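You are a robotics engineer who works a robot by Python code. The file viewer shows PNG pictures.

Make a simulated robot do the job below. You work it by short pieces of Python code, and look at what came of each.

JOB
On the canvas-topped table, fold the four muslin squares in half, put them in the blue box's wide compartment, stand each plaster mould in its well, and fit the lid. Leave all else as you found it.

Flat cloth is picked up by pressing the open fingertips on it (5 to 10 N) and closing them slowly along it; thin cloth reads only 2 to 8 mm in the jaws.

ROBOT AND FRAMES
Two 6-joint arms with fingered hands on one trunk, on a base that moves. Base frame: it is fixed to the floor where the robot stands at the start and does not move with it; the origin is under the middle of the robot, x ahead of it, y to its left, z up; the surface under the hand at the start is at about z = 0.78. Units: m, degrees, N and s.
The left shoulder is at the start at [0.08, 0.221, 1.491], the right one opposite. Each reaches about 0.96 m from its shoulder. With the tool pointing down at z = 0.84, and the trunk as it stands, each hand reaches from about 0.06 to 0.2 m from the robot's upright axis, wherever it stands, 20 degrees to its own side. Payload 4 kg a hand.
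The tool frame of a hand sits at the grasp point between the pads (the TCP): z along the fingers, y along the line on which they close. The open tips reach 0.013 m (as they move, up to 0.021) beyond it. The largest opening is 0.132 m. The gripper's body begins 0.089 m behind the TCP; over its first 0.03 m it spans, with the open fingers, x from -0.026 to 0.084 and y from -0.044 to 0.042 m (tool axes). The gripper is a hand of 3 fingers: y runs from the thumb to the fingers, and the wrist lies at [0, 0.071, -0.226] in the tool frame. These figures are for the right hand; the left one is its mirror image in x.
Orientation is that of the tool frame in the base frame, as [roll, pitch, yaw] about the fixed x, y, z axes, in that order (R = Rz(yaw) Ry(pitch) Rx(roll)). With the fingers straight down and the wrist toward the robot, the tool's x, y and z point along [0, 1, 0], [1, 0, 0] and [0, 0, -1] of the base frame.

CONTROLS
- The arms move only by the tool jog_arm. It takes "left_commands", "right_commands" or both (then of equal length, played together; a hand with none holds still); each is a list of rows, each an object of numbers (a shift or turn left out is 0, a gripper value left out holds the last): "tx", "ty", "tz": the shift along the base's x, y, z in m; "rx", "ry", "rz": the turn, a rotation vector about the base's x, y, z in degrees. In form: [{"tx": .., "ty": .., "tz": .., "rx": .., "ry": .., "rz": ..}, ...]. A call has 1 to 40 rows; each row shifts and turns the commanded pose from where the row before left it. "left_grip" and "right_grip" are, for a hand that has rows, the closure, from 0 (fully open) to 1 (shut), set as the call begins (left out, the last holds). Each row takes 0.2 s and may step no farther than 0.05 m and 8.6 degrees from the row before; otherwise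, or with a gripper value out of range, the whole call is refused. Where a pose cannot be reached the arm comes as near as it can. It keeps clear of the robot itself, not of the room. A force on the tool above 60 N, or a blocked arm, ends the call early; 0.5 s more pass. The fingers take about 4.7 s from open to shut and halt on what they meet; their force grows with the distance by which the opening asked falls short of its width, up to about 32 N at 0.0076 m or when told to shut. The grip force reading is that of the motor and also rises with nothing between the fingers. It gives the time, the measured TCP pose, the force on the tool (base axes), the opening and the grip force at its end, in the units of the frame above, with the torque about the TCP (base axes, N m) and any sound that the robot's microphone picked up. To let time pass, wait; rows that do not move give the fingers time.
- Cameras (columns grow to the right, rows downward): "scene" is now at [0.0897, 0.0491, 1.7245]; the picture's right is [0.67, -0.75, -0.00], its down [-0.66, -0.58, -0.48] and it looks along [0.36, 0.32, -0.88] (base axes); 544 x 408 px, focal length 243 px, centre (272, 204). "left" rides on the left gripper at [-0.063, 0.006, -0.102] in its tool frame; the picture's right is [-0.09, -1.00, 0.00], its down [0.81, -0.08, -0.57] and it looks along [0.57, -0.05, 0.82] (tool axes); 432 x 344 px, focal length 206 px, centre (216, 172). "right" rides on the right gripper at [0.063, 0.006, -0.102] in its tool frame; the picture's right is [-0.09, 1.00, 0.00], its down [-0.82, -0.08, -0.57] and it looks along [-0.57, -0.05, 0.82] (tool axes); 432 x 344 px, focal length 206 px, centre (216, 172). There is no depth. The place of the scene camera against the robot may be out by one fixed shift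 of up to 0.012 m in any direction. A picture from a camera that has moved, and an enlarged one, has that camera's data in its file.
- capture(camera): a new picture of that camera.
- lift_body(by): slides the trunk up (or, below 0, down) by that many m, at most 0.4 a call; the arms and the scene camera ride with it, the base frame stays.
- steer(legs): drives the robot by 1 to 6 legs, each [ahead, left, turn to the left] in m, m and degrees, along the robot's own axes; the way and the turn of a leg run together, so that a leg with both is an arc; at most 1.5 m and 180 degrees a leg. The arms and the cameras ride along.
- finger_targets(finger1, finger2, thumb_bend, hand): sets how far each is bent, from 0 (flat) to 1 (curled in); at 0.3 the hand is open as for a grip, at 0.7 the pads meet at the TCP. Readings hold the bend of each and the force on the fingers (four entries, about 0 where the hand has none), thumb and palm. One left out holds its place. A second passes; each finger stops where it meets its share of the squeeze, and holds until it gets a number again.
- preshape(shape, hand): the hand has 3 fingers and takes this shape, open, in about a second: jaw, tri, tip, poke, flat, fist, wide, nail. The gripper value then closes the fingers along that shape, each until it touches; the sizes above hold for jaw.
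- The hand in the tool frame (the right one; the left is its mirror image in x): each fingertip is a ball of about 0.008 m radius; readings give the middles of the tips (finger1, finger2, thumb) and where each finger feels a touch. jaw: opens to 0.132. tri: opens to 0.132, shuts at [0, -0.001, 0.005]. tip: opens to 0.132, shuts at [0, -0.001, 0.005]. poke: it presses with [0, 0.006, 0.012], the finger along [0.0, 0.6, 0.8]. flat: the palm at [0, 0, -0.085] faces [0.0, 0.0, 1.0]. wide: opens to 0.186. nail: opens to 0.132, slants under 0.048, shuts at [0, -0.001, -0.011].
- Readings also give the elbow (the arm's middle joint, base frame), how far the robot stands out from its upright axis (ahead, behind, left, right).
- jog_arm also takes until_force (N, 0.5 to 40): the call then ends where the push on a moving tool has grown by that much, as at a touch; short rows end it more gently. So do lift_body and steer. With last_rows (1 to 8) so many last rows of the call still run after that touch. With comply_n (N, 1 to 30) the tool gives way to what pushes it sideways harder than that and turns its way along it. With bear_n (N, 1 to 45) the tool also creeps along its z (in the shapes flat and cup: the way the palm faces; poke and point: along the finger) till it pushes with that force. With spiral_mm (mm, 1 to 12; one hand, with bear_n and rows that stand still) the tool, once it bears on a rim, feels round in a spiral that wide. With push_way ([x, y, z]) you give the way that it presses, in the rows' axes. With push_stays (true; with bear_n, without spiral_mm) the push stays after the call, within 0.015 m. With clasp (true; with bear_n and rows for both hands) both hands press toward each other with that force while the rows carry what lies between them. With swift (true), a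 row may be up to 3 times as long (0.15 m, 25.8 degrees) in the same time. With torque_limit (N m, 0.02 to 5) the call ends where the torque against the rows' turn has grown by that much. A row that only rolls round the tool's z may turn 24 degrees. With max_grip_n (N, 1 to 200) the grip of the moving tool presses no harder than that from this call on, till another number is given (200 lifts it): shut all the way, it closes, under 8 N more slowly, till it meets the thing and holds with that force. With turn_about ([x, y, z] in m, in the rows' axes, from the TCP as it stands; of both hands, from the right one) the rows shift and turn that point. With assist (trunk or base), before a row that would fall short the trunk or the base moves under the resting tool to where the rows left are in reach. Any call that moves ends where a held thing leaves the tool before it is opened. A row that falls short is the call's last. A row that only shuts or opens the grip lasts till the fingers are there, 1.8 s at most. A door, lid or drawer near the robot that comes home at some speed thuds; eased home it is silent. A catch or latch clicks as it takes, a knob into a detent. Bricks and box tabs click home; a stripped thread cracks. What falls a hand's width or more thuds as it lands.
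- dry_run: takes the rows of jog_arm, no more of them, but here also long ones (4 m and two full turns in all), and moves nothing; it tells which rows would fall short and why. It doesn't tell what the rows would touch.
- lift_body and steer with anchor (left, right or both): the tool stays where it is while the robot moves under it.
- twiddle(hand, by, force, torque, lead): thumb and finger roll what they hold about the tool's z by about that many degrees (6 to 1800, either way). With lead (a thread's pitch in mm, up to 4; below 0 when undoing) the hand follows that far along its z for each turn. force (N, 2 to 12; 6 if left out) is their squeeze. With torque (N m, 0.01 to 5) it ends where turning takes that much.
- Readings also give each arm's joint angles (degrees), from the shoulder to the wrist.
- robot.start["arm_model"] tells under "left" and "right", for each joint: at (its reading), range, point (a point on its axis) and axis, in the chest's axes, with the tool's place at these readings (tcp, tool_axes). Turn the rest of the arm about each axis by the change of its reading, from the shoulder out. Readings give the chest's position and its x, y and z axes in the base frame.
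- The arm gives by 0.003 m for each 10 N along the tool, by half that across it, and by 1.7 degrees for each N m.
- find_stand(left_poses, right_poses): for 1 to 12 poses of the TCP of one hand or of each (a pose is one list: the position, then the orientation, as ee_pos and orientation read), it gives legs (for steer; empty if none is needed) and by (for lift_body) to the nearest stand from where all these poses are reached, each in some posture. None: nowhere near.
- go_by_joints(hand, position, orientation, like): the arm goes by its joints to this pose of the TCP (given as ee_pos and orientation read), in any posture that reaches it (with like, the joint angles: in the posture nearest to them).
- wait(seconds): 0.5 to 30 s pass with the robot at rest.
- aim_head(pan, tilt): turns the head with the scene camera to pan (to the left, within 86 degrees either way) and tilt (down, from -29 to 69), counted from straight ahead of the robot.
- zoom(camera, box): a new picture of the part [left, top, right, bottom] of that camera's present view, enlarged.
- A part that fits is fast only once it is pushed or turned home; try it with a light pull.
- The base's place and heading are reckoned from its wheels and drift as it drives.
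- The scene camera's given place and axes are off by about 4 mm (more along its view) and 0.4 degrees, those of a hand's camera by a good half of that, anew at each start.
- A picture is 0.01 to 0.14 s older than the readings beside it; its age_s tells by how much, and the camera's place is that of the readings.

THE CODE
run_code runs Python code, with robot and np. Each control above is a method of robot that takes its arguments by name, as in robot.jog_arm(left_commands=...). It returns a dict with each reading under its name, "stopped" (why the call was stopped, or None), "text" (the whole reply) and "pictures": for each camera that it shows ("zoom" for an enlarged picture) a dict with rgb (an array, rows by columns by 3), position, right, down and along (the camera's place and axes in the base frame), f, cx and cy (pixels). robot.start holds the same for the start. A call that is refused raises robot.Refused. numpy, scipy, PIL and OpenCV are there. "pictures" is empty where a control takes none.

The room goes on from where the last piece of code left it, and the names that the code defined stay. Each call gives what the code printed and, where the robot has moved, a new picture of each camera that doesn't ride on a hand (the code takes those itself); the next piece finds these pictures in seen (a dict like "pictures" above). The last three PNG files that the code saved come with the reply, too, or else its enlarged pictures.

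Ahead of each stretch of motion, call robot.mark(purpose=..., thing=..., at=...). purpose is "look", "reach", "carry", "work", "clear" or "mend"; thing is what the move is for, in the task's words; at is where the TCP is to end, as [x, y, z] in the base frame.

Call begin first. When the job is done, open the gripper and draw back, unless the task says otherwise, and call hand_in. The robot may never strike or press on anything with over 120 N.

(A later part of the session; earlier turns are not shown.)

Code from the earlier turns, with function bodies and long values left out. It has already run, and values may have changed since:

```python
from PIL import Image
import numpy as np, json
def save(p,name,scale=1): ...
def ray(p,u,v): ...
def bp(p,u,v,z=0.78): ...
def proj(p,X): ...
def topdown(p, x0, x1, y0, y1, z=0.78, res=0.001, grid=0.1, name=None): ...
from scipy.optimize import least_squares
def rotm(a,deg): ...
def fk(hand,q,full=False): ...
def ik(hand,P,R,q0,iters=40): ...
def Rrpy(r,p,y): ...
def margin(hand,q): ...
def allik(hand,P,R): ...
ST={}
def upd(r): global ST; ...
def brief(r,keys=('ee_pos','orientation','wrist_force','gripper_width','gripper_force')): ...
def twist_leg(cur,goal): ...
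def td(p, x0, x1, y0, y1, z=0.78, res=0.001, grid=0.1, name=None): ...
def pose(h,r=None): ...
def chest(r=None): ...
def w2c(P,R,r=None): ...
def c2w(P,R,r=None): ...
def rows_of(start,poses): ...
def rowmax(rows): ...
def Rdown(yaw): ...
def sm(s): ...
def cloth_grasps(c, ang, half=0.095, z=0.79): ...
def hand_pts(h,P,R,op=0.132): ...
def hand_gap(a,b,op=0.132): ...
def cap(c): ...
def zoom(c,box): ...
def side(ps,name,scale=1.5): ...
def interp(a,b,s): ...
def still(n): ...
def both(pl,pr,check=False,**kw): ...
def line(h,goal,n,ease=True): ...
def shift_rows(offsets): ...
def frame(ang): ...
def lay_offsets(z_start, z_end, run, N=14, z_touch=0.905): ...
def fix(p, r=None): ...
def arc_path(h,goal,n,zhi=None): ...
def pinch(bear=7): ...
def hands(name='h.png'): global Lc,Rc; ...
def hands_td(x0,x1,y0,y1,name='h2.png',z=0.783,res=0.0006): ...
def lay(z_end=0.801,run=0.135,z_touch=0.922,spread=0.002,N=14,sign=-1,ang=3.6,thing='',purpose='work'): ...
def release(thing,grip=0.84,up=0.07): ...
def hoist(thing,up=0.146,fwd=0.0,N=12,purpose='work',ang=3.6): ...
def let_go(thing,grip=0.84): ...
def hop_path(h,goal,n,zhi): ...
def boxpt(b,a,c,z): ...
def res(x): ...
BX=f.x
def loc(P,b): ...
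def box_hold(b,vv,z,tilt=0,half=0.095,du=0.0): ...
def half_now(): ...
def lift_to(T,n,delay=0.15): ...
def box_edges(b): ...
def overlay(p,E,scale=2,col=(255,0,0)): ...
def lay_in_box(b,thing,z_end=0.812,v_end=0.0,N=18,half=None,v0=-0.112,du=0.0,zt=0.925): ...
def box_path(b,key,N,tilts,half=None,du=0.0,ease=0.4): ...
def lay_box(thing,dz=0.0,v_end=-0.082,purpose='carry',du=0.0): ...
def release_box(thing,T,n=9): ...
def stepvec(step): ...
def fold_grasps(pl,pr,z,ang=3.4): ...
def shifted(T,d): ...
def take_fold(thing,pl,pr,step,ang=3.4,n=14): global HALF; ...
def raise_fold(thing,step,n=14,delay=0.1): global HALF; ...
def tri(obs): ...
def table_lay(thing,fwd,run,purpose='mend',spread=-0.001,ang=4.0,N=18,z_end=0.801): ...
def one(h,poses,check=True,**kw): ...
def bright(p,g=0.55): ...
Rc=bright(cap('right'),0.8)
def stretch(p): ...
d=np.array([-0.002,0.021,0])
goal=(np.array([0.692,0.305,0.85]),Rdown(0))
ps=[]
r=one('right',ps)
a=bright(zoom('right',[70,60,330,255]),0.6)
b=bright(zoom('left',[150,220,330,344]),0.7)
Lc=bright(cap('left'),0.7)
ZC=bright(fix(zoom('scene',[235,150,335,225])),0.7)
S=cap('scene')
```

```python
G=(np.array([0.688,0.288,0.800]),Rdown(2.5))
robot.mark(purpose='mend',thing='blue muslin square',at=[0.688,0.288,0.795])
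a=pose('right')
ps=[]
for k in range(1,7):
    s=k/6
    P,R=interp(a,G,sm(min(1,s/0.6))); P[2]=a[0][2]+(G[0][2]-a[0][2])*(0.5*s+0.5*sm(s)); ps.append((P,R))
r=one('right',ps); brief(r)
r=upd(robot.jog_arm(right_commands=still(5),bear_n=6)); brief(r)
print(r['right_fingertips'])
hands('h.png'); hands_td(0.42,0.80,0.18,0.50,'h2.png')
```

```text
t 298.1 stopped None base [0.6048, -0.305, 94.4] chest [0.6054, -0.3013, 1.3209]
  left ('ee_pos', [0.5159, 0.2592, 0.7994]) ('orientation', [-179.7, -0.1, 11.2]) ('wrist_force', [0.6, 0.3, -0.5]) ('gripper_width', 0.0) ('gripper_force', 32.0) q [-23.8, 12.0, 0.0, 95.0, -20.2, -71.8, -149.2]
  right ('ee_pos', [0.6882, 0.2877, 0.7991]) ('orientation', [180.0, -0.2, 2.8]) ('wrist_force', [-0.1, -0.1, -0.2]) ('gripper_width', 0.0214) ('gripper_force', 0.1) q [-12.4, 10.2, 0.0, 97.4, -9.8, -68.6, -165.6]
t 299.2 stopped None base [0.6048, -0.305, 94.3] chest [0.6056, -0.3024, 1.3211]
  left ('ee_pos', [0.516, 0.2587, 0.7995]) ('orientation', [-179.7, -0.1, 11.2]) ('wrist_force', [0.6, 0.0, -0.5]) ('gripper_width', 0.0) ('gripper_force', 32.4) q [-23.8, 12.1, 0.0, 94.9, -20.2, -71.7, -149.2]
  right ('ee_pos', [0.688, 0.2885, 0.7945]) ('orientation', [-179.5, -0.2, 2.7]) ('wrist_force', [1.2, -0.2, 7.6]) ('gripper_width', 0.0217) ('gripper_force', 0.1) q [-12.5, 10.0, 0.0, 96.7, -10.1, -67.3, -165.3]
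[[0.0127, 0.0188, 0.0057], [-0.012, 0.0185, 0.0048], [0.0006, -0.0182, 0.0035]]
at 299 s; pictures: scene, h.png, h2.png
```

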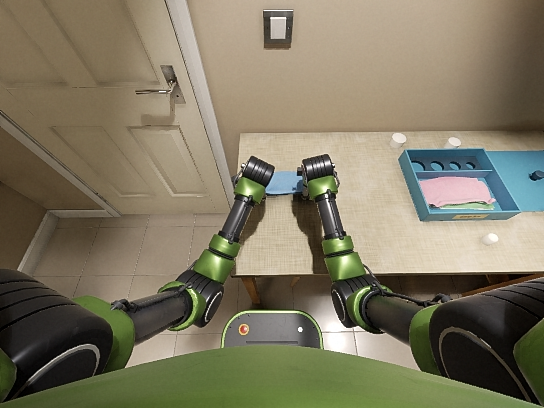

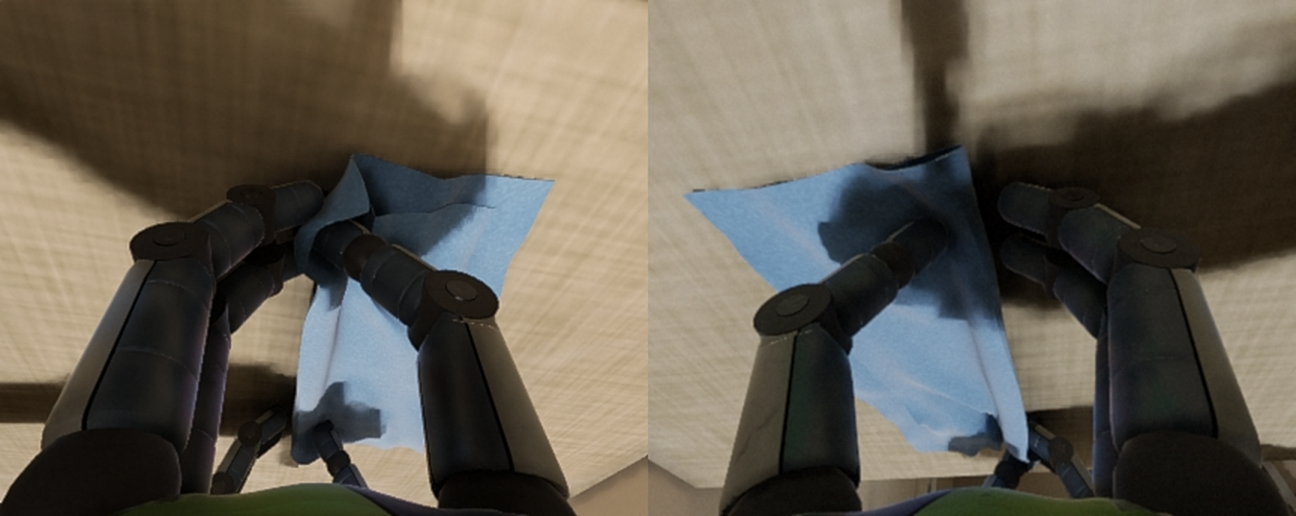

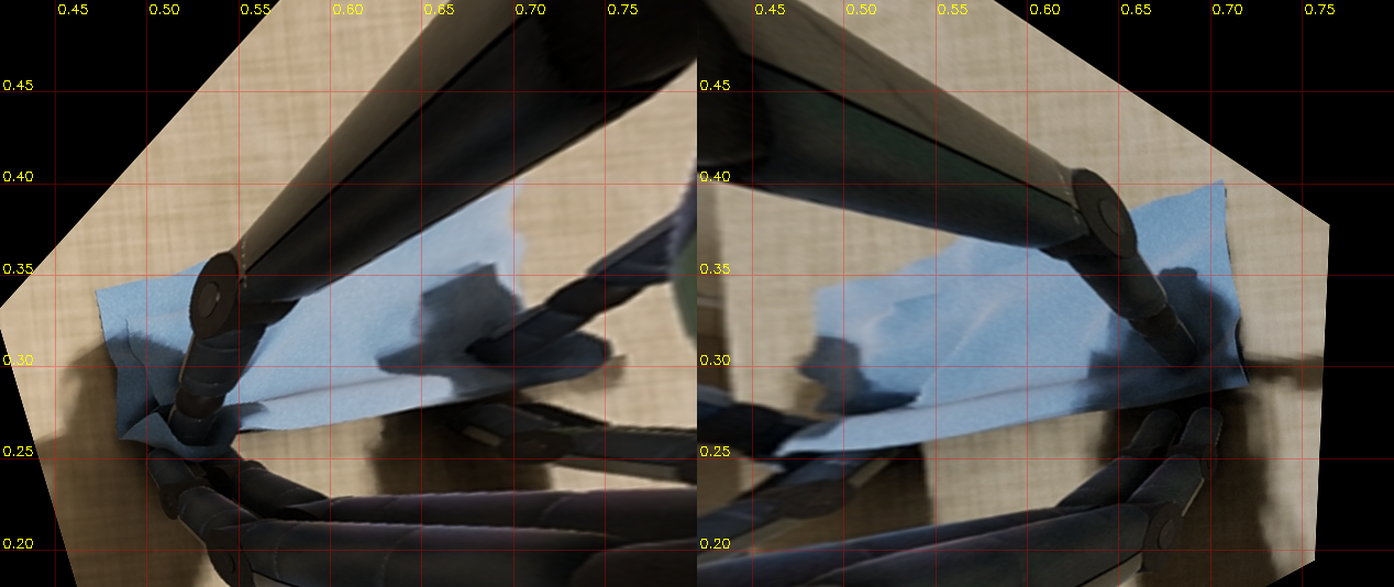

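```python
r=upd(robot.jog_arm(right_commands=still(2),bear_n=6,right_grip=1)); brief(r)
print(r['right_fingertips'])
hands('h.png'); hands_td(0.42,0.80,0.18,0.50,'h2.png')
```

```text
t 301.4 stopped None base [0.6048, -0.305, 94.4] chest [0.6054, -0.3016, 1.3209]
  left ('ee_pos', [0.5161, 0.2591, 0.7995]) ('orientation', [-179.7, -0.1, 11.2]) ('wrist_force', [2.5, 0.4, -0.7]) ('gripper_width', 0.0) ('gripper_force', 32.0) q [-23.8, 12.1, 0.0, 94.9, -20.2, -71.8, -149.2]
  right ('ee_pos', [0.6871, 0.289, 0.7941]) ('orientation', [-179.7, 0.0, 2.8]) ('wrist_force', [-1.3, 0.0, 3.8]) ('gripper_width', 0.0) ('gripper_force', 31.1) q [-12.5, 10.1, 0.0, 96.6, -9.9, -67.4, -165.4]
[[0.0126, 0.0034, 0.0046], [-0.0118, 0.0033, 0.0052], [0.0001, -0.0059, 0.0031]]
at 301 s; pictures: scene, h.png, h2.png
```

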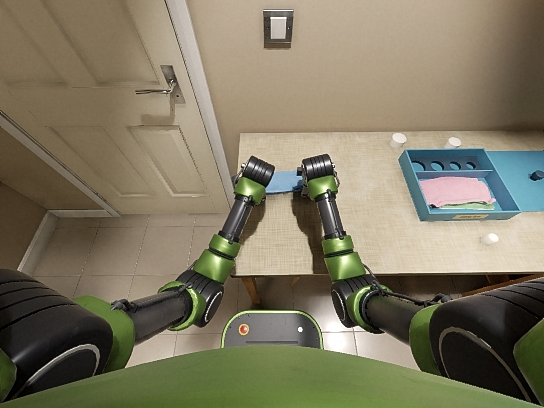

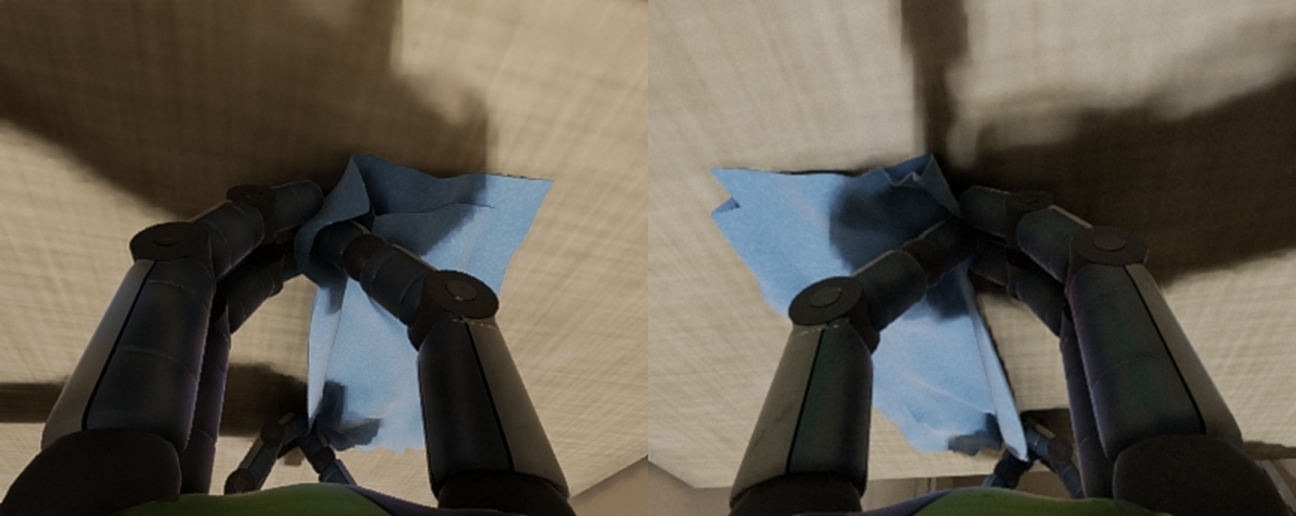

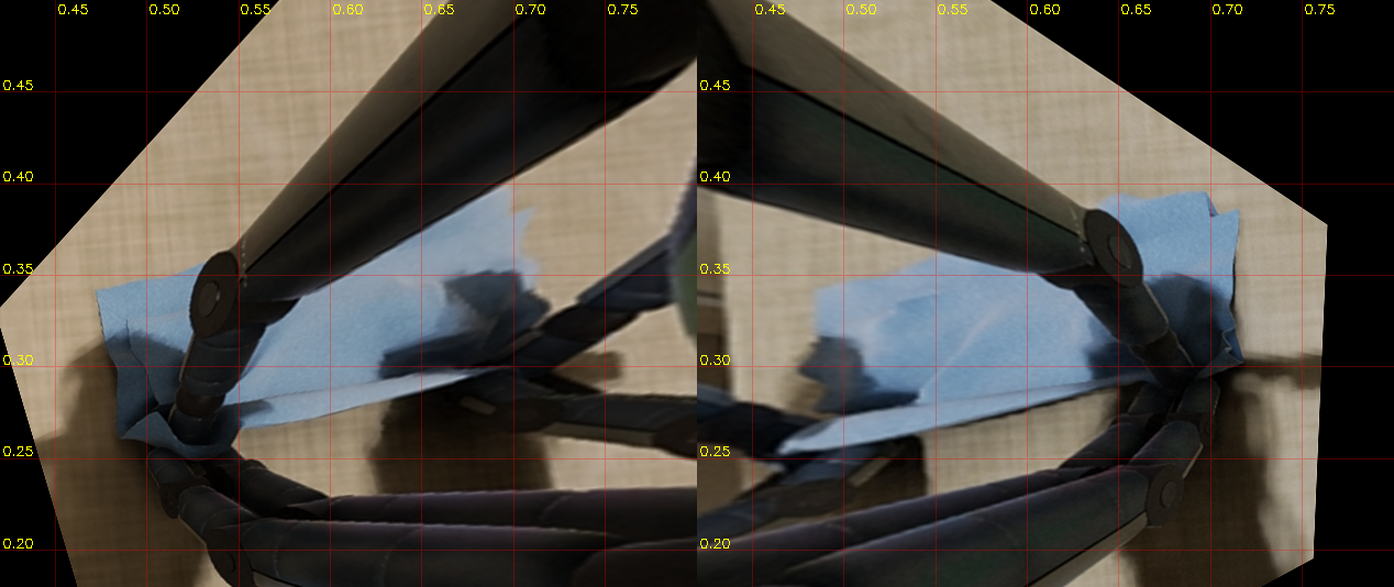

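```python
HALF=half_now()-0.0012
print(HALF)
T=shifted(box_hold(BX,0.062,0.985,half=HALF),-stepvec(0.65))
thing='folded blue muslin square'
robot.mark(purpose='carry',thing=thing,at=box_hold(BX,-0.085,0.82,half=HALF)['right'][0].tolist())
PS=lift_to(T,14,delay=0.1)
print([round(np.linalg.norm(a[0]-b[0])/2,4) for a,b in zip(PS['left'],PS['right'])])
r=both(PS['left'][:4],PS['right'][:4],check=True); brief(r)
hands('h.png')
```

```text
0.08563917606702635
[np.float64(0.0868), np.float64(0.0868), np.float64(0.0868), np.float64(0.0867), np.float64(0.0865), np.float64(0.0864), np.float64(0.0862), np.float64(0.0861), np.float64(0.086), np.float64(0.0859), np.float64(0.0858), np.float64(0.0857), np.float64(0.0857), np.float64(0.0856)]
t 302.8 stopped None base [0.6048, -0.305, 94.4] chest [0.6054, -0.301, 1.3209]
  left ('ee_pos', [0.514, 0.2704, 0.8551]) ('orientation', [-179.7, -0.1, 11.2]) ('wrist_force', [2.7, 0.5, -1.0]) ('gripper_width', 0.0) ('gripper_force', 31.6) q [-23.1, 15.7, 0.0, 99.6, -19.1, -79.4, -152.6]
  right ('ee_pos', [0.6853, 0.2975, 0.8487]) ('orientation', [-179.9, 0.0, 2.1]) ('wrist_force', [-1.8, -0.6, -0.5]) ('gripper_width', 0.0) ('gripper_force', 31.9) q [-12.5, 13.5, 0.0, 101.5, -9.9, -75.9, -166.1]
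at 303 s; pictures: scene, h.png
```

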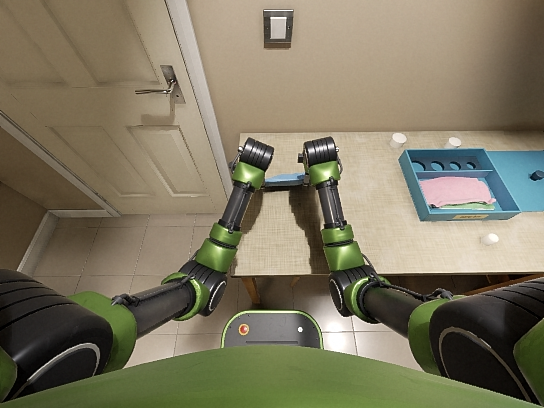

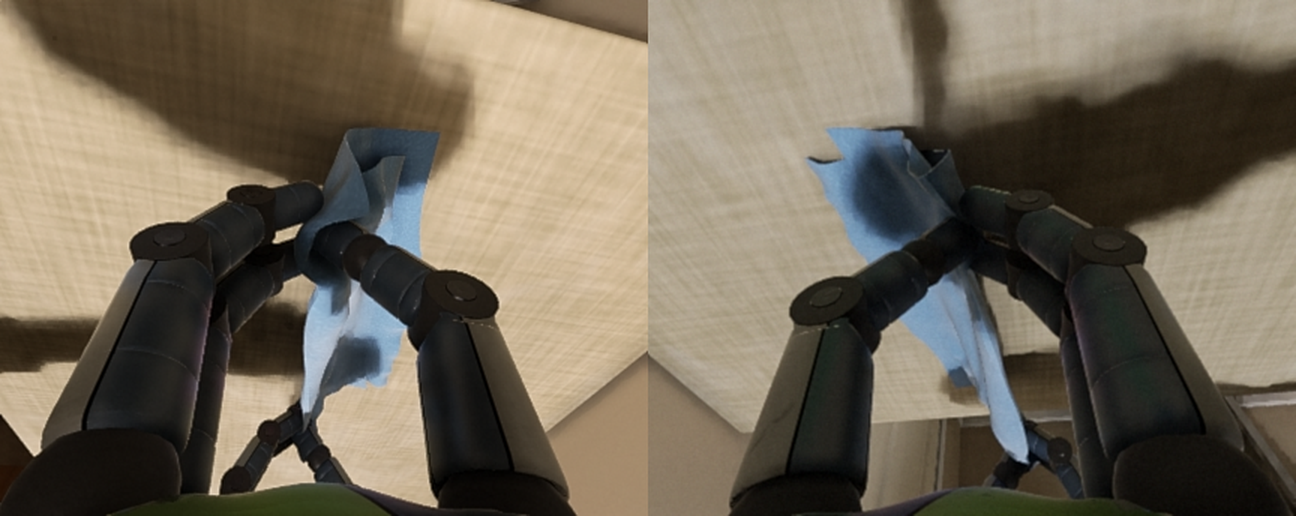

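```python
r=both(PS['left'][4:],PS['right'][4:],check=True); brief(r)
hands('h.png')
S=cap('scene')
Z=zoom('scene',[220,120,360,225]); save(Z,'z.png',1.5)
```

```text
t 305.3 stopped None base [0.6048, -0.305, 94.4] chest [0.6052, -0.2998, 1.3209]
  left ('ee_pos', [0.4961, 0.3637, 0.9845]) ('orientation', [180.0, 0.0, 12.6]) ('wrist_force', [1.2, 0.2, -1.0]) ('gripper_width', 0.0) ('gripper_force', 31.9) q [-18.5, 35.9, 0.0, 90.5, -16.8, -89.4, -158.9]
  right ('ee_pos', [0.6673, 0.3783, 0.9844]) ('orientation', [179.8, 0.1, -3.1]) ('wrist_force', [-1.1, -0.7, -0.7]) ('gripper_width', 0.0) ('gripper_force', 32.3) q [-12.4, 34.1, 0.0, 93.8, -12.6, -89.7, -164.3]
at 306 s; pictures: scene, h.png, z.png
```

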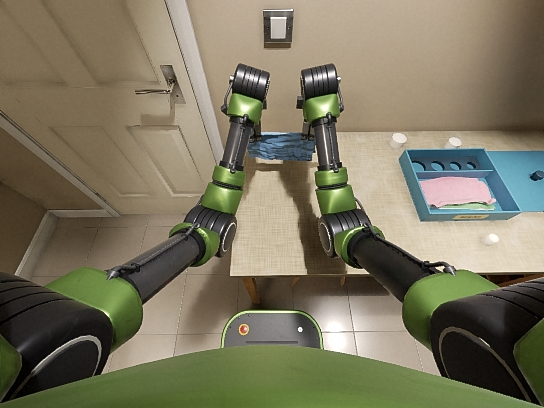

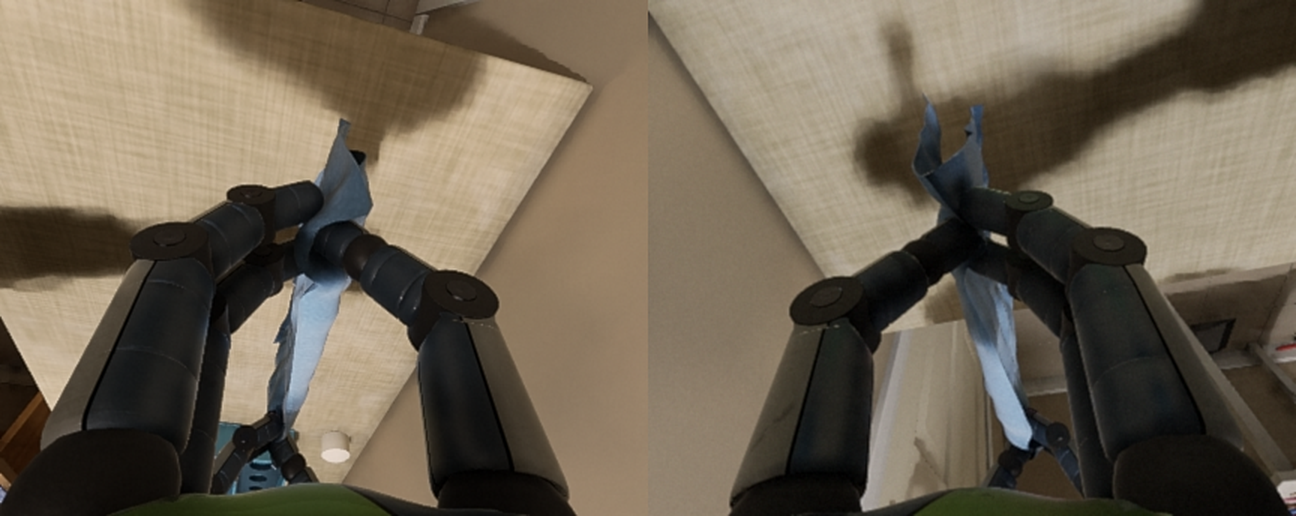

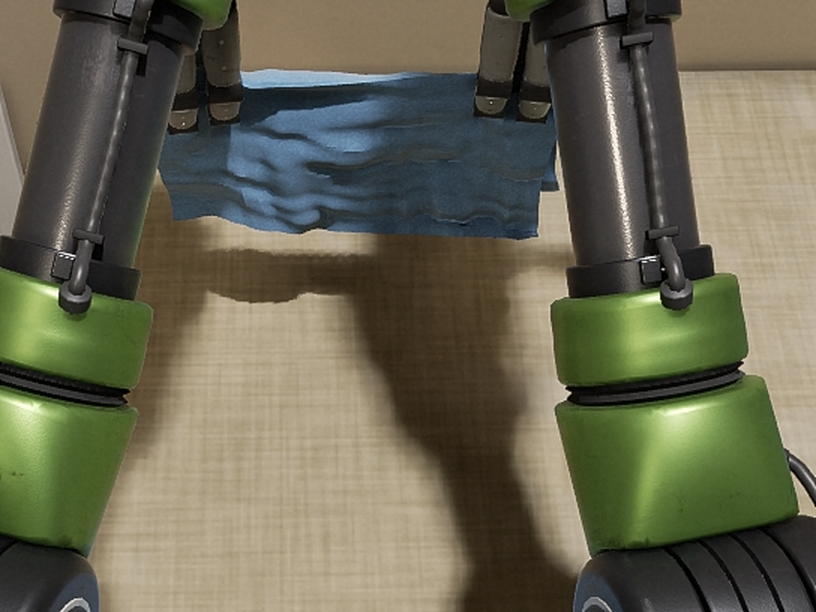

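```python
Zf=fix(Z)
print(Z['rgb'].shape)
print('far R',tri([(Rc,184.7,64),(Zf,557/1.5,190/1.5)]))
print('near R',tri([(Rc,222.7,72),(Zf,537/1.5,237/1.5)]))
print('near L',tri([(Lc,344/1.5,120/1.5),(Zf,174/1.5,219/1.5)]))
ZR=zoom('right',[150,40,270,160]); ZL=zoom('left',[170,50,290,170]); side([ZL,ZR],'z2.png',1.5)
```

```text
(408, 544, 3)
far R (array([0.708, 0.399, 0.883]), [0.0008, 0.0008])
near R (array([0.696, 0.367, 0.877]), [0.0013, 0.0013])
near L (array([0.471, 0.37 , 0.868]), [0.0003, 0.0003])
at 306 s; pictures: z2.png
```

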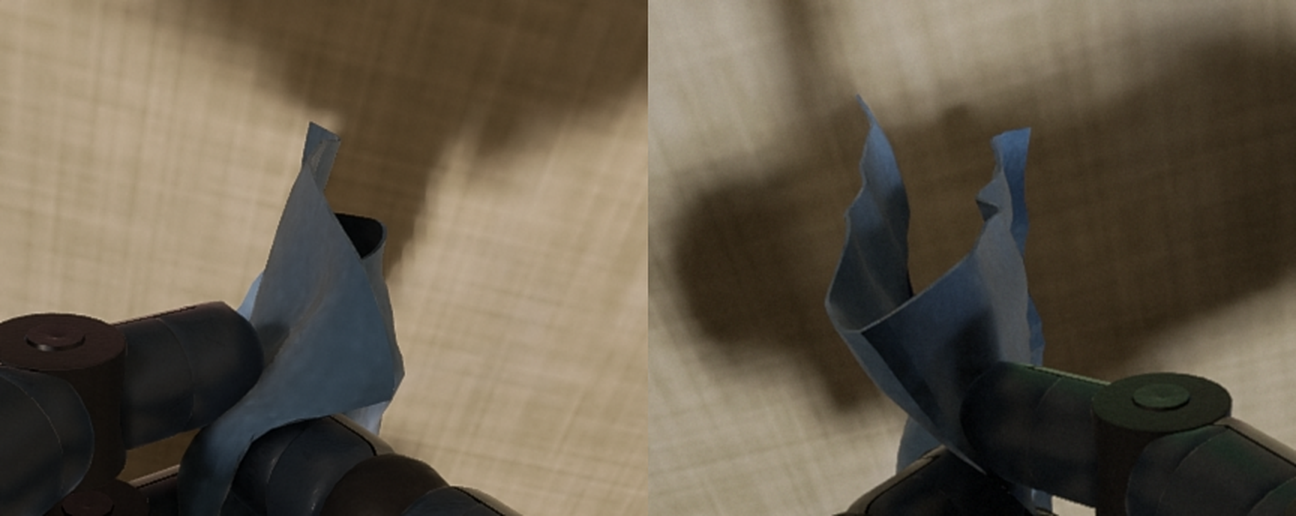

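```python
robot.mark(purpose='carry',thing=thing,at=box_hold(BX,-0.085,0.82,half=HALF)['right'][0].tolist())
r=upd(robot.steer(legs=[[0,-0.65,0]])); brief(r)
hands('h.png')
print(loc(pose('left')[0],BX),loc(pose('right')[0],BX))
```

```text
t 309.9 stopped None base [1.2461, -0.2561, 94.4] chest [1.246, -0.249, 1.3209]
  left ('ee_pos', [1.1376, 0.4148, 0.9845]) ('orientation', [180.0, -0.1, 12.6]) ('wrist_force', [1.3, 0.2, -1.0]) ('gripper_width', 0.0) ('gripper_force', 31.7) q [-18.5, 36.0, 0.0, 90.4, -16.8, -89.3, -158.8]
  right ('ee_pos', [1.3086, 0.4293, 0.9849]) ('orientation', [179.8, 0.1, -3.1]) ('wrist_force', [-0.3, -0.1, -0.2]) ('gripper_width', 0.0) ('gripper_force', 31.9) q [-12.4, 34.2, 0.0, 93.8, -12.6, -89.7, -164.3]
[-0.092  0.064  0.985] [0.079 0.064 0.985]
at 310 s; pictures: scene, h.png
```

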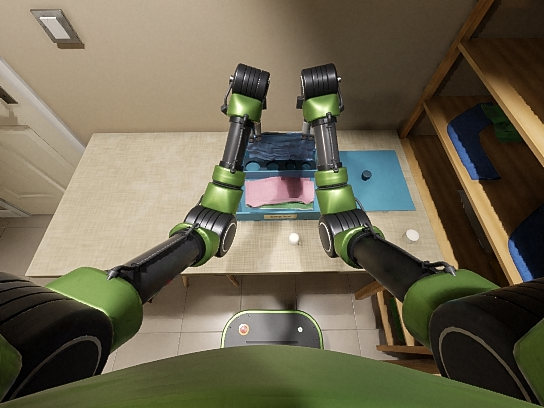

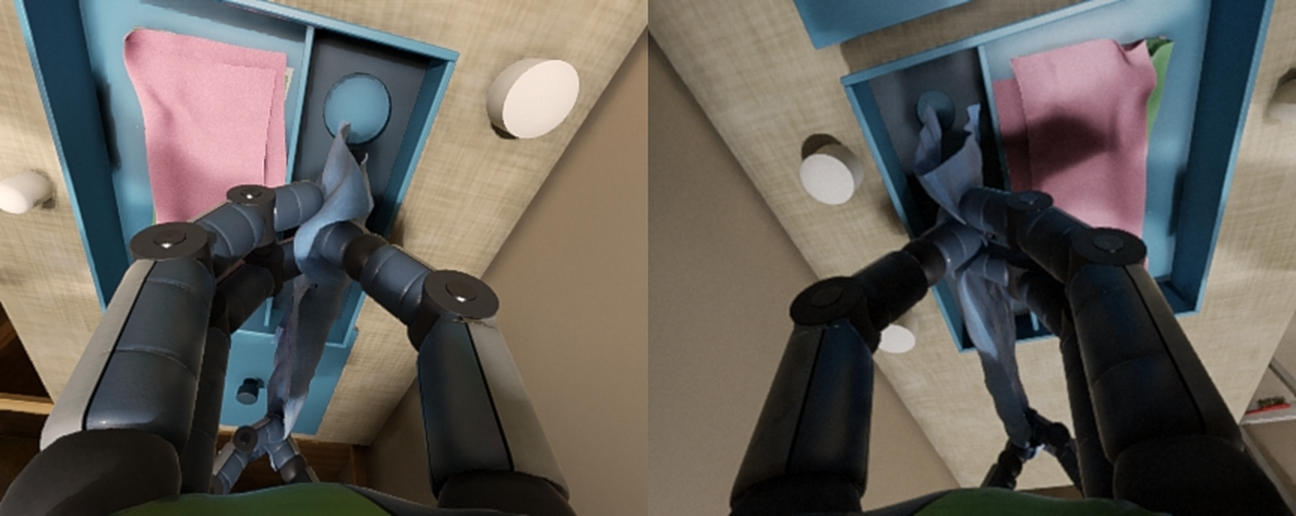

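```python
V1={'L':Lc,'R':Rc,'S':fix(cap('scene'))}
E=box_edges(BX)
Image.fromarray(np.hstack([overlay(Lc,E),overlay(Rc,E)])).save('o.png')
V1['Lz']=zoom('left',[190,10,410,130]); V1['Rz']=zoom('right',[70,20,250,150])
side([V1['Lz'],V1['Rz']],'z2.png',1.5)
```

```text
at 310 s; pictures: o.png, z2.png
```

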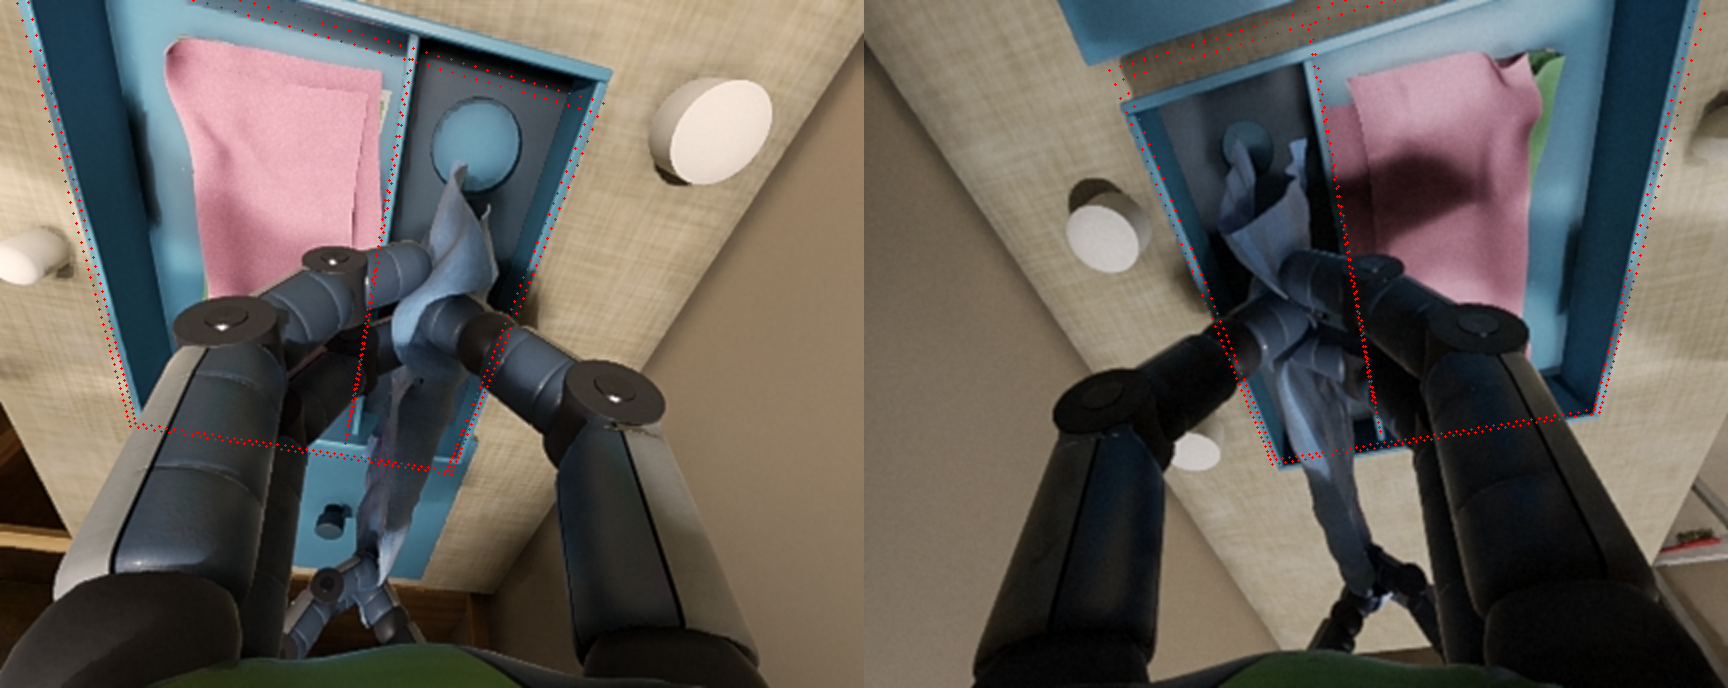

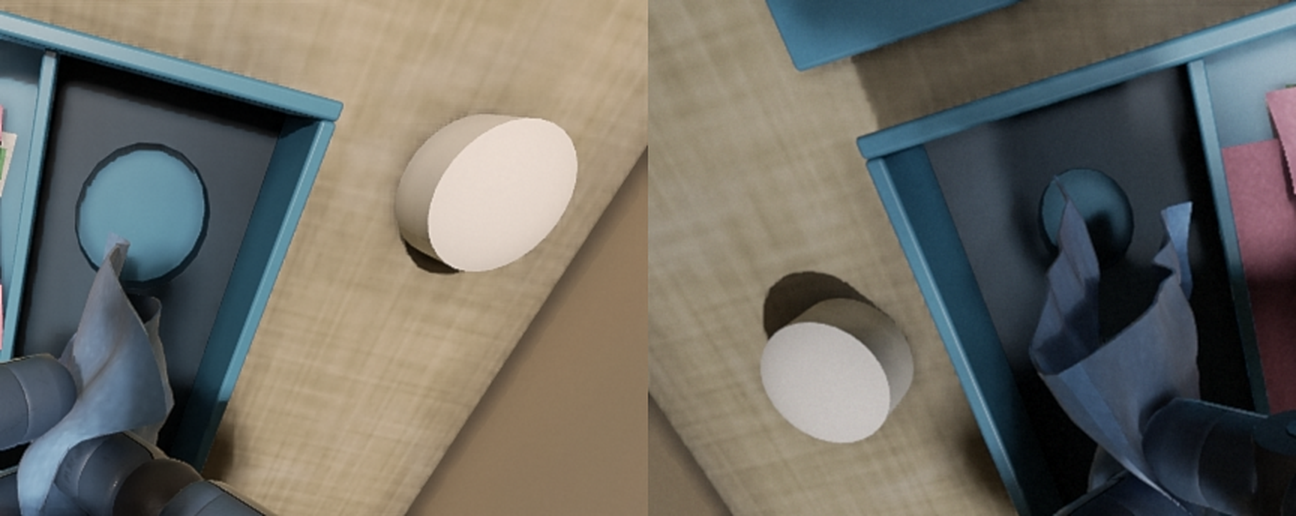

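```python
obs=[(V1['Lz'],(342/1.5,105/1.5),(-1,1)),(V1['Rz'],((859-648)/1.5,139/1.5),(1,1)),
     (Rc,(367,208),(-1,-1)),(Rc,(207.5,233.5),(-1,1)),(Lc,(67.5,214),(1,-1)),(Lc,(228.5,231),(1,1))]
print(V1['Lz']['rgb'].shape,V1['Rz']['rgb'].shape)
def res(x):
    b=[x[0],x[1],x[2],x[3],x[4],0.06]; out=[]
    for p,uv,(sx,sy) in obs:
        out+=list((proj(p,boxpt(b,sx*b[3]/2,sy*b[4]/2,0.84))-np.array(uv))*206/p['f'])
    return np.array(out)
s=least_squares(res,BX[:5]); print(s.x, np.round(s.fun,1))
s2=least_squares(lambda x:res(list(x)+[0.311,0.282]),BX[:3]); print(s2.x,np.round(s2.fun,1))
b=list(s.x)+[0.06]
E=box_edges(b)
Image.fromarray(np.hstack([overlay(Lc,E),overlay(Rc,E)])).save('o.png')
```

```text
(344, 432, 3) (344, 432, 3)
[1.224 0.359 6.039 0.31  0.279] [-2.   0.4 -1.6 -0.2  0.3  1.3  0.4  2.5  0.6 -3.7  0.4  1.6]
[1.225 0.358 6.04 ] [-1.  -0.2 -2.6 -0.8  1.6  1.3  0.2  2.8 -0.8 -3.6  0.7  1.9]
at 310 s; pictures: o.png
```

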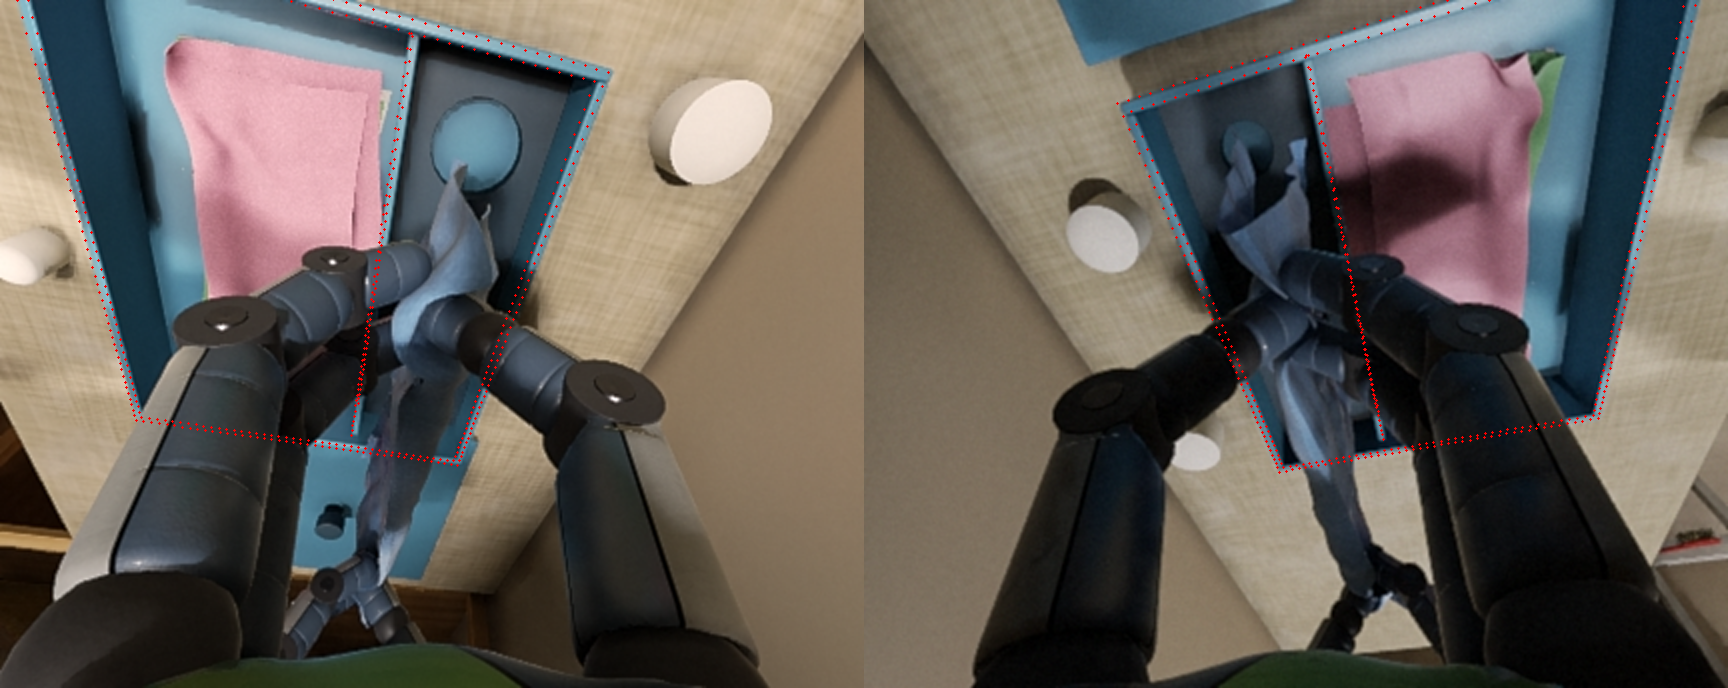

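```python
BX=[1.2243,0.3585,6.0,0.310,0.280,0.06]
HALF=half_now()-0.0003
r=lay_box(thing,dz=0.010,v_end=-0.088,du=-0.002)
hands('h.png')
```

```text
t 314.0 stopped None base [1.2463, -0.2561, 94.4] chest [1.2479, -0.2507, 1.3209]
  left ('ee_pos', [1.1477, 0.2617, 0.8177]) ('orientation', [179.9, 0.0, 14.0]) ('wrist_force', [0.9, 0.4, -1.3]) ('gripper_width', 0.0) ('gripper_force', 32.3) q [-25.0, 5.9, 0.0, 106.0, -21.9, -78.1, -147.5]
  right ('ee_pos', [1.3178, 0.2793, 0.8173]) ('orientation', [-179.8, 0.2, -2.1]) ('wrist_force', [-0.4, 0.5, 0.4]) ('gripper_width', 0.0) ('gripper_force', 32.2) q [-17.5, 3.3, 0.0, 109.0, -15.7, -75.0, -157.0]
at 314 s; pictures: scene, h.png
```

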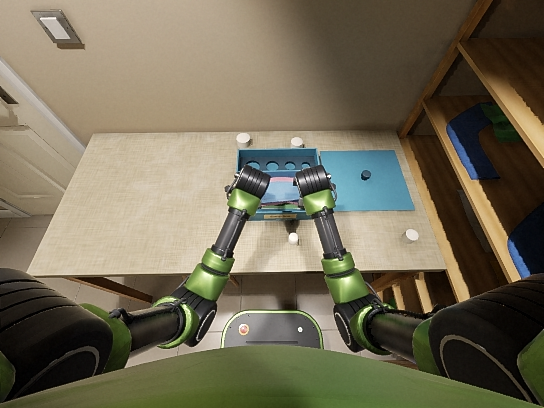

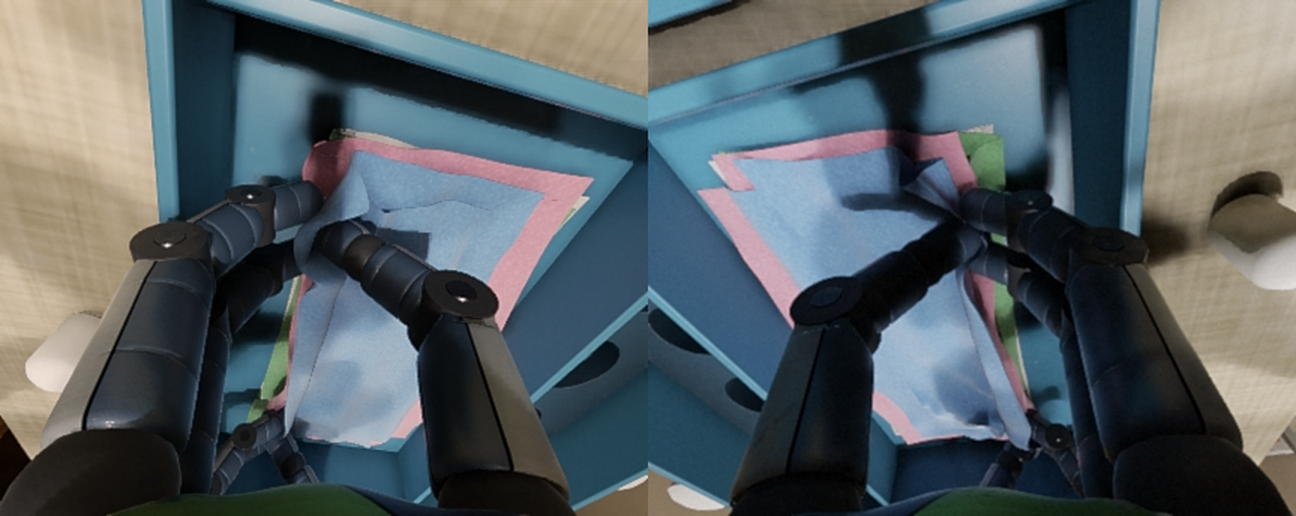

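```python
V2={'L':Lc,'R':Rc,'S':fix(cap('scene'))}
V2['wells']=fix(zoom('scene',[228,122,328,197]))
V2['m4']=fix(zoom('scene',[264,216,324,261]))
V2['m3']=fix(zoom('scene',[380,213,440,258]))
V2['lid']=fix(zoom('scene',[310,135,430,225]))
save(V2['wells'],'a.png',2); side([V2['m4'],V2['m3']],'b.png',1.3); save(V2['lid'],'c.png',2)
```

```text
at 314 s; pictures: a.png, b.png, c.png
```

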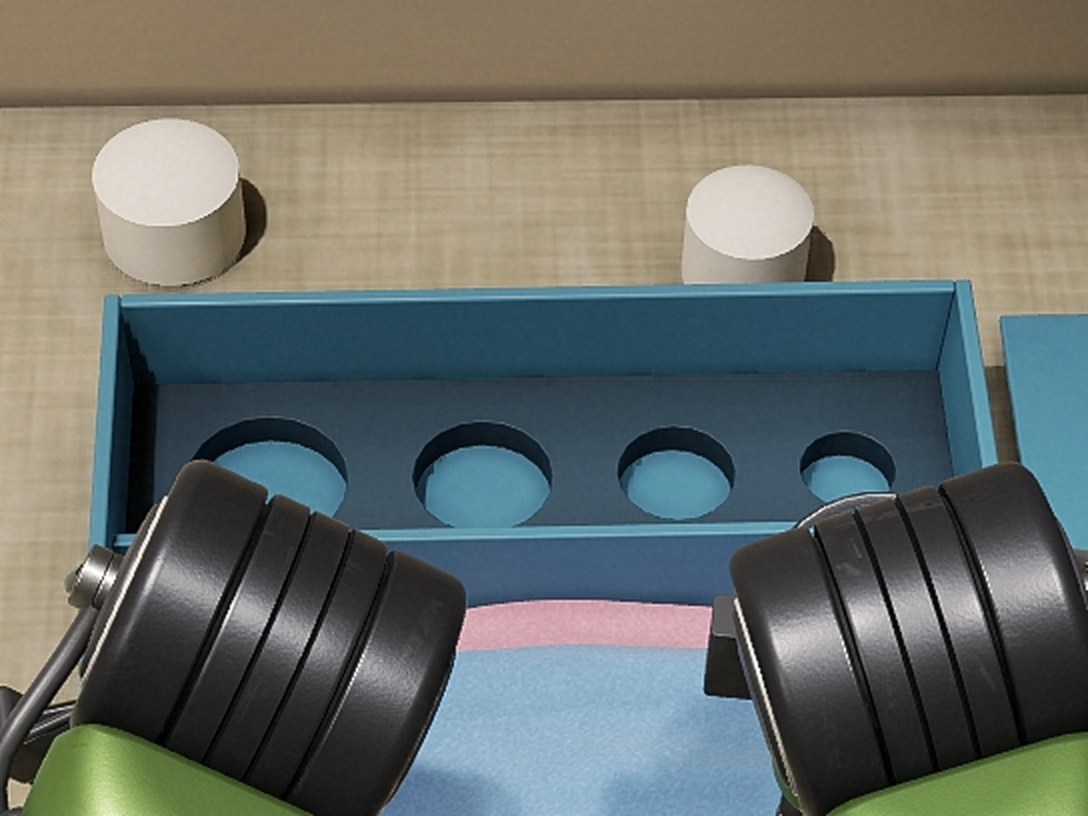

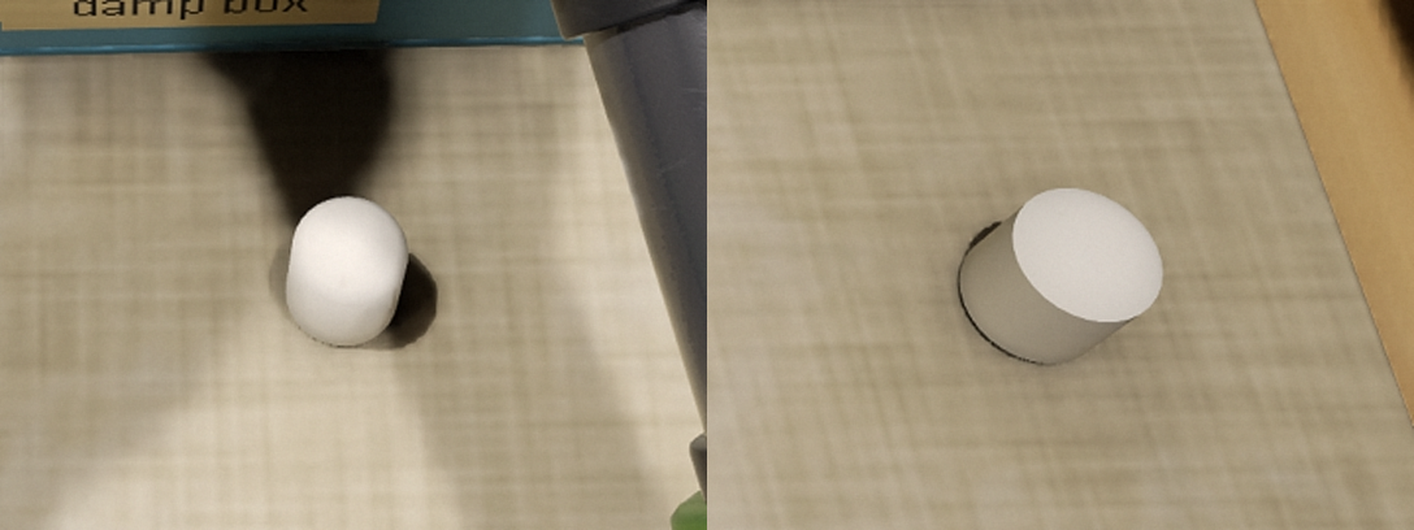

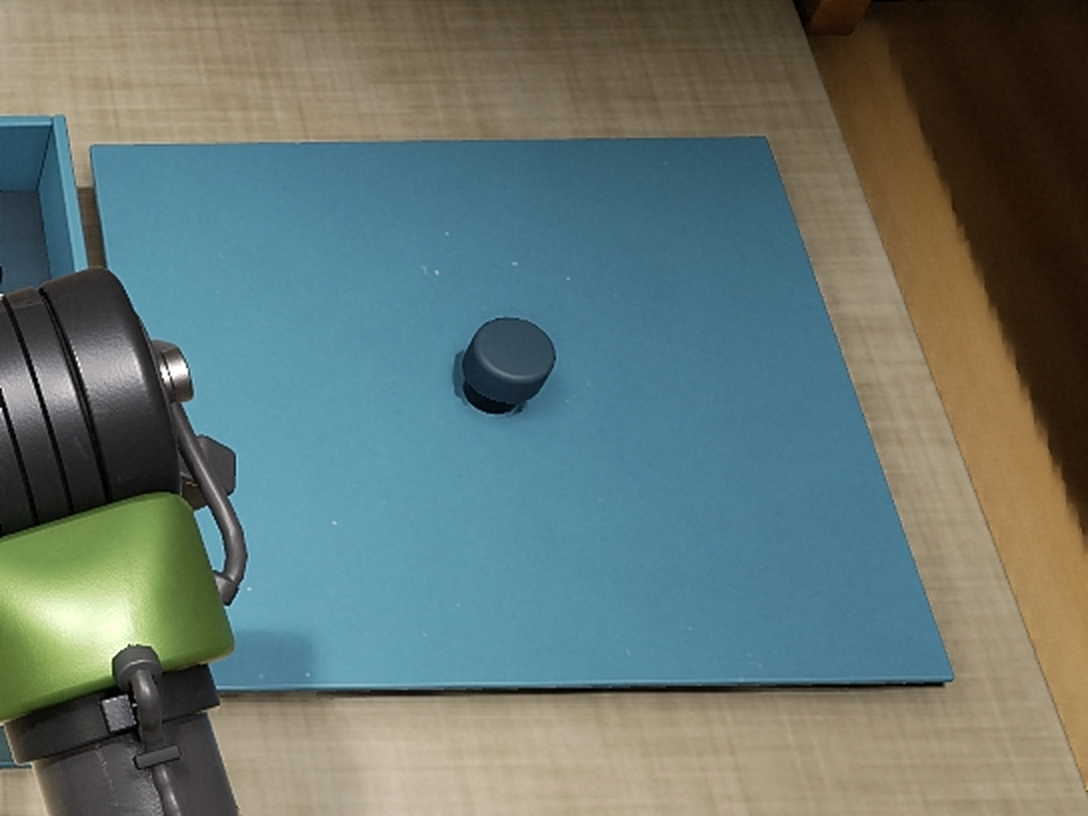

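```python
from scipy.ndimage import map_coordinates, gaussian_filter
def gimg(p,s=0.8):
    key='_g%.1f'%s
    if key not in p: p[key]=np.stack([gaussian_filter(np.asarray(p['rgb'])[...,c].astype(float),s) for c in range(3)],-1)
    return p[key]
def snap(p,uv,nrm,rng=4,thr=3):
    g=gimg(p); ts=np.arange(-rng,rng+0.01,0.25); out=[];ok=[]
    for q,n in zip(uv,nrm):
        pts=q[None]+ts[:,None]*n[None]
        if pts.min()<1 or pts[:,0].max()>g.shape[1]-2 or pts[:,1].max()>g.shape[0]-2: out.append(q);ok.append(False);continue
        v=np.stack([map_coordinates(g[...,c],[pts[:,1]-0.5,pts[:,0]-0.5],order=1) for c in range(3)],-1)
        d=np.linalg.norm(v[4:]-v[:-4],axis=1); k=d.argmax()
        w_=np.clip(d-0.6*d[k],0,None)*(np.abs(np.arange(len(d))-k)<6); t=(w_*ts[2:-2]).sum()/max(w_.sum(),1e-9)
        out.append(q+t*n); ok.append(d[k]>thr and 0<k<len(d)-1)
    return np.array(out),np.array(ok)
def circ(c,r,a): return np.stack([c[0]+r*np.cos(a),c[1]+r*np.sin(a),np.full_like(a,c[2])],-1)
def circ_edges(p,c,r,a,rng=4,thr=3):
    uv=proj(p,circ(c,r,a)); t=proj(p,circ(c,r,a+0.01))-uv; t/=np.linalg.norm(t,axis=1)[:,None]
    n=np.stack([t[:,1],-t[:,0]],-1); q,ok=snap(p,uv,n,rng,thr); return q[ok]
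def onz(p,uv,z):
    uv=np.atleast_2d(np.array(uv,float))
    d=np.array(p['along'])[None]+((uv[:,0]-p['cx'])/p['f'])[:,None]*np.array(p['right'])[None]+((uv[:,1]-p['cy'])/p['f'])[:,None]*np.array(p['down'])[None]
    o=np.array(p['position']); return o[None]+d*((z-o[2])/d[:,2])[:,None]
def fitc(P):
    A=np.c_[2*P[:,0],2*P[:,1],np.ones(len(P))]; s=np.linalg.lstsq(A,(P[:,:2]**2).sum(1),rcond=None)[0]
    x0=[s[0],s[1],np.sqrt(s[2]+s[0]**2+s[1]**2)]
    s=least_squares(lambda x:np.hypot(P[:,0]-x[0],P[:,1]-x[1])-x[2],x0,loss='soft_l1',f_scale=0.0004)
    return s.x,np.std(s.fun)
def track(p,pts,z,a=None,rng=4,thr=3):
    x,_=fitc(onz(p,pts,z))
    a=np.radians(np.arange(0,360,6.)) if a is None else np.radians(a)
    for it in range(3):
        q=circ_edges(p,[x[0],x[1],z],x[2],a,rng if it==0 else max(2,rng/2),thr); x,sd=fitc(onz(p,q,z))
    return x,sd,q
np.set_printoptions(precision=4,suppress=True)
W=V2['wells']
print('corners',[loc(onz(W,np.array(q)/2,0.84)[0],BX) for q in [(105,296),(971,280)]])
x,sd,q1s=track(W,np.array([(93,178),(168,119),(240,168),(165,226)])/2,0.825); print('m1 scene',x,sd)
x,sd,q2s=track(W,np.array([(686,210),(749,166),(814,212),(750,260)])/2,0.825); print('m2 scene',x,sd)
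x,sd,q1l=track(V1['Lz'],np.array([(429,220),(530,119),(578,165),(470,271)])/1.5,0.825); print('m1 L',x,sd)
x,sd,q2r=track(V1['Rz'],np.array([(762-648,370),(815-648,323),(890-648,400),(845-648,443)])/1.5,0.825); print('m2 R',x,sd)
for z in (0.815,0.82,0.825,0.83):
    print(z,fitc(onz(W,q1s,z))[0],fitc(onz(V1['Lz'],q1l,z))[0],fitc(onz(W,q2s,z))[0],fitc(onz(V1['Rz'],q2r,z))[0])
print('m1 bottom scene',fitc(onz(W,np.array([(105,247),(130,275),(170,285),(215,272),(245,232)])/2,0.78))[0])
print('m1 bottom L',fitc(onz(V1['Lz'],np.array([(397,197),(405,165),(425,136),(470,115),(405,233)])/1.5,0.78))[0])
print('m2 bottom R',fitc(onz(V1['Rz'],np.array([(913-648,365),(900-648,330),(875-648,306),(845-648,298),(908-648,390)])/1.5,0.78))[0])
```

```text
corners [array([-0.1537,  0.1417,  0.84  ]), array([0.1574, 0.1407, 0.84  ])]
m1 scene [1.0665 0.5601 0.0277] 0.00011914000940653015
m2 scene [1.287  0.5567 0.0237] 0.00012945510949864098
m1 L [1.0615 0.5638 0.0268] 8.623256435294586e-05
m2 R [1.2899 0.5599 0.0229] 8.148175296430926e-05
0.815 [1.0641 0.5699 0.0281] [1.0609 0.5703 0.0279] [1.2876 0.5665 0.0241] [1.2868 0.5652 0.0237]
0.82 [1.0653 0.565  0.0279] [1.0612 0.5671 0.0274] [1.2873 0.5616 0.0239] [1.2883 0.5626 0.0233]
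0.825 [1.0665 0.5601 0.0277] [1.0615 0.5638 0.0268] [1.287  0.5567 0.0237] [1.2899 0.5599 0.0229]
0.83 [1.0677 0.5551 0.0275] [1.0618 0.5606 0.0263] [1.2867 0.5518 0.0236] [1.2914 0.5572 0.0224]
m1 bottom scene [1.0633 0.5731 0.028 ]
m1 bottom L [1.0596 0.5691 0.0263]
m2 bottom R [1.2861 0.5669 0.0241]
at 314 s; pictures: none, as the robot has not moved
```

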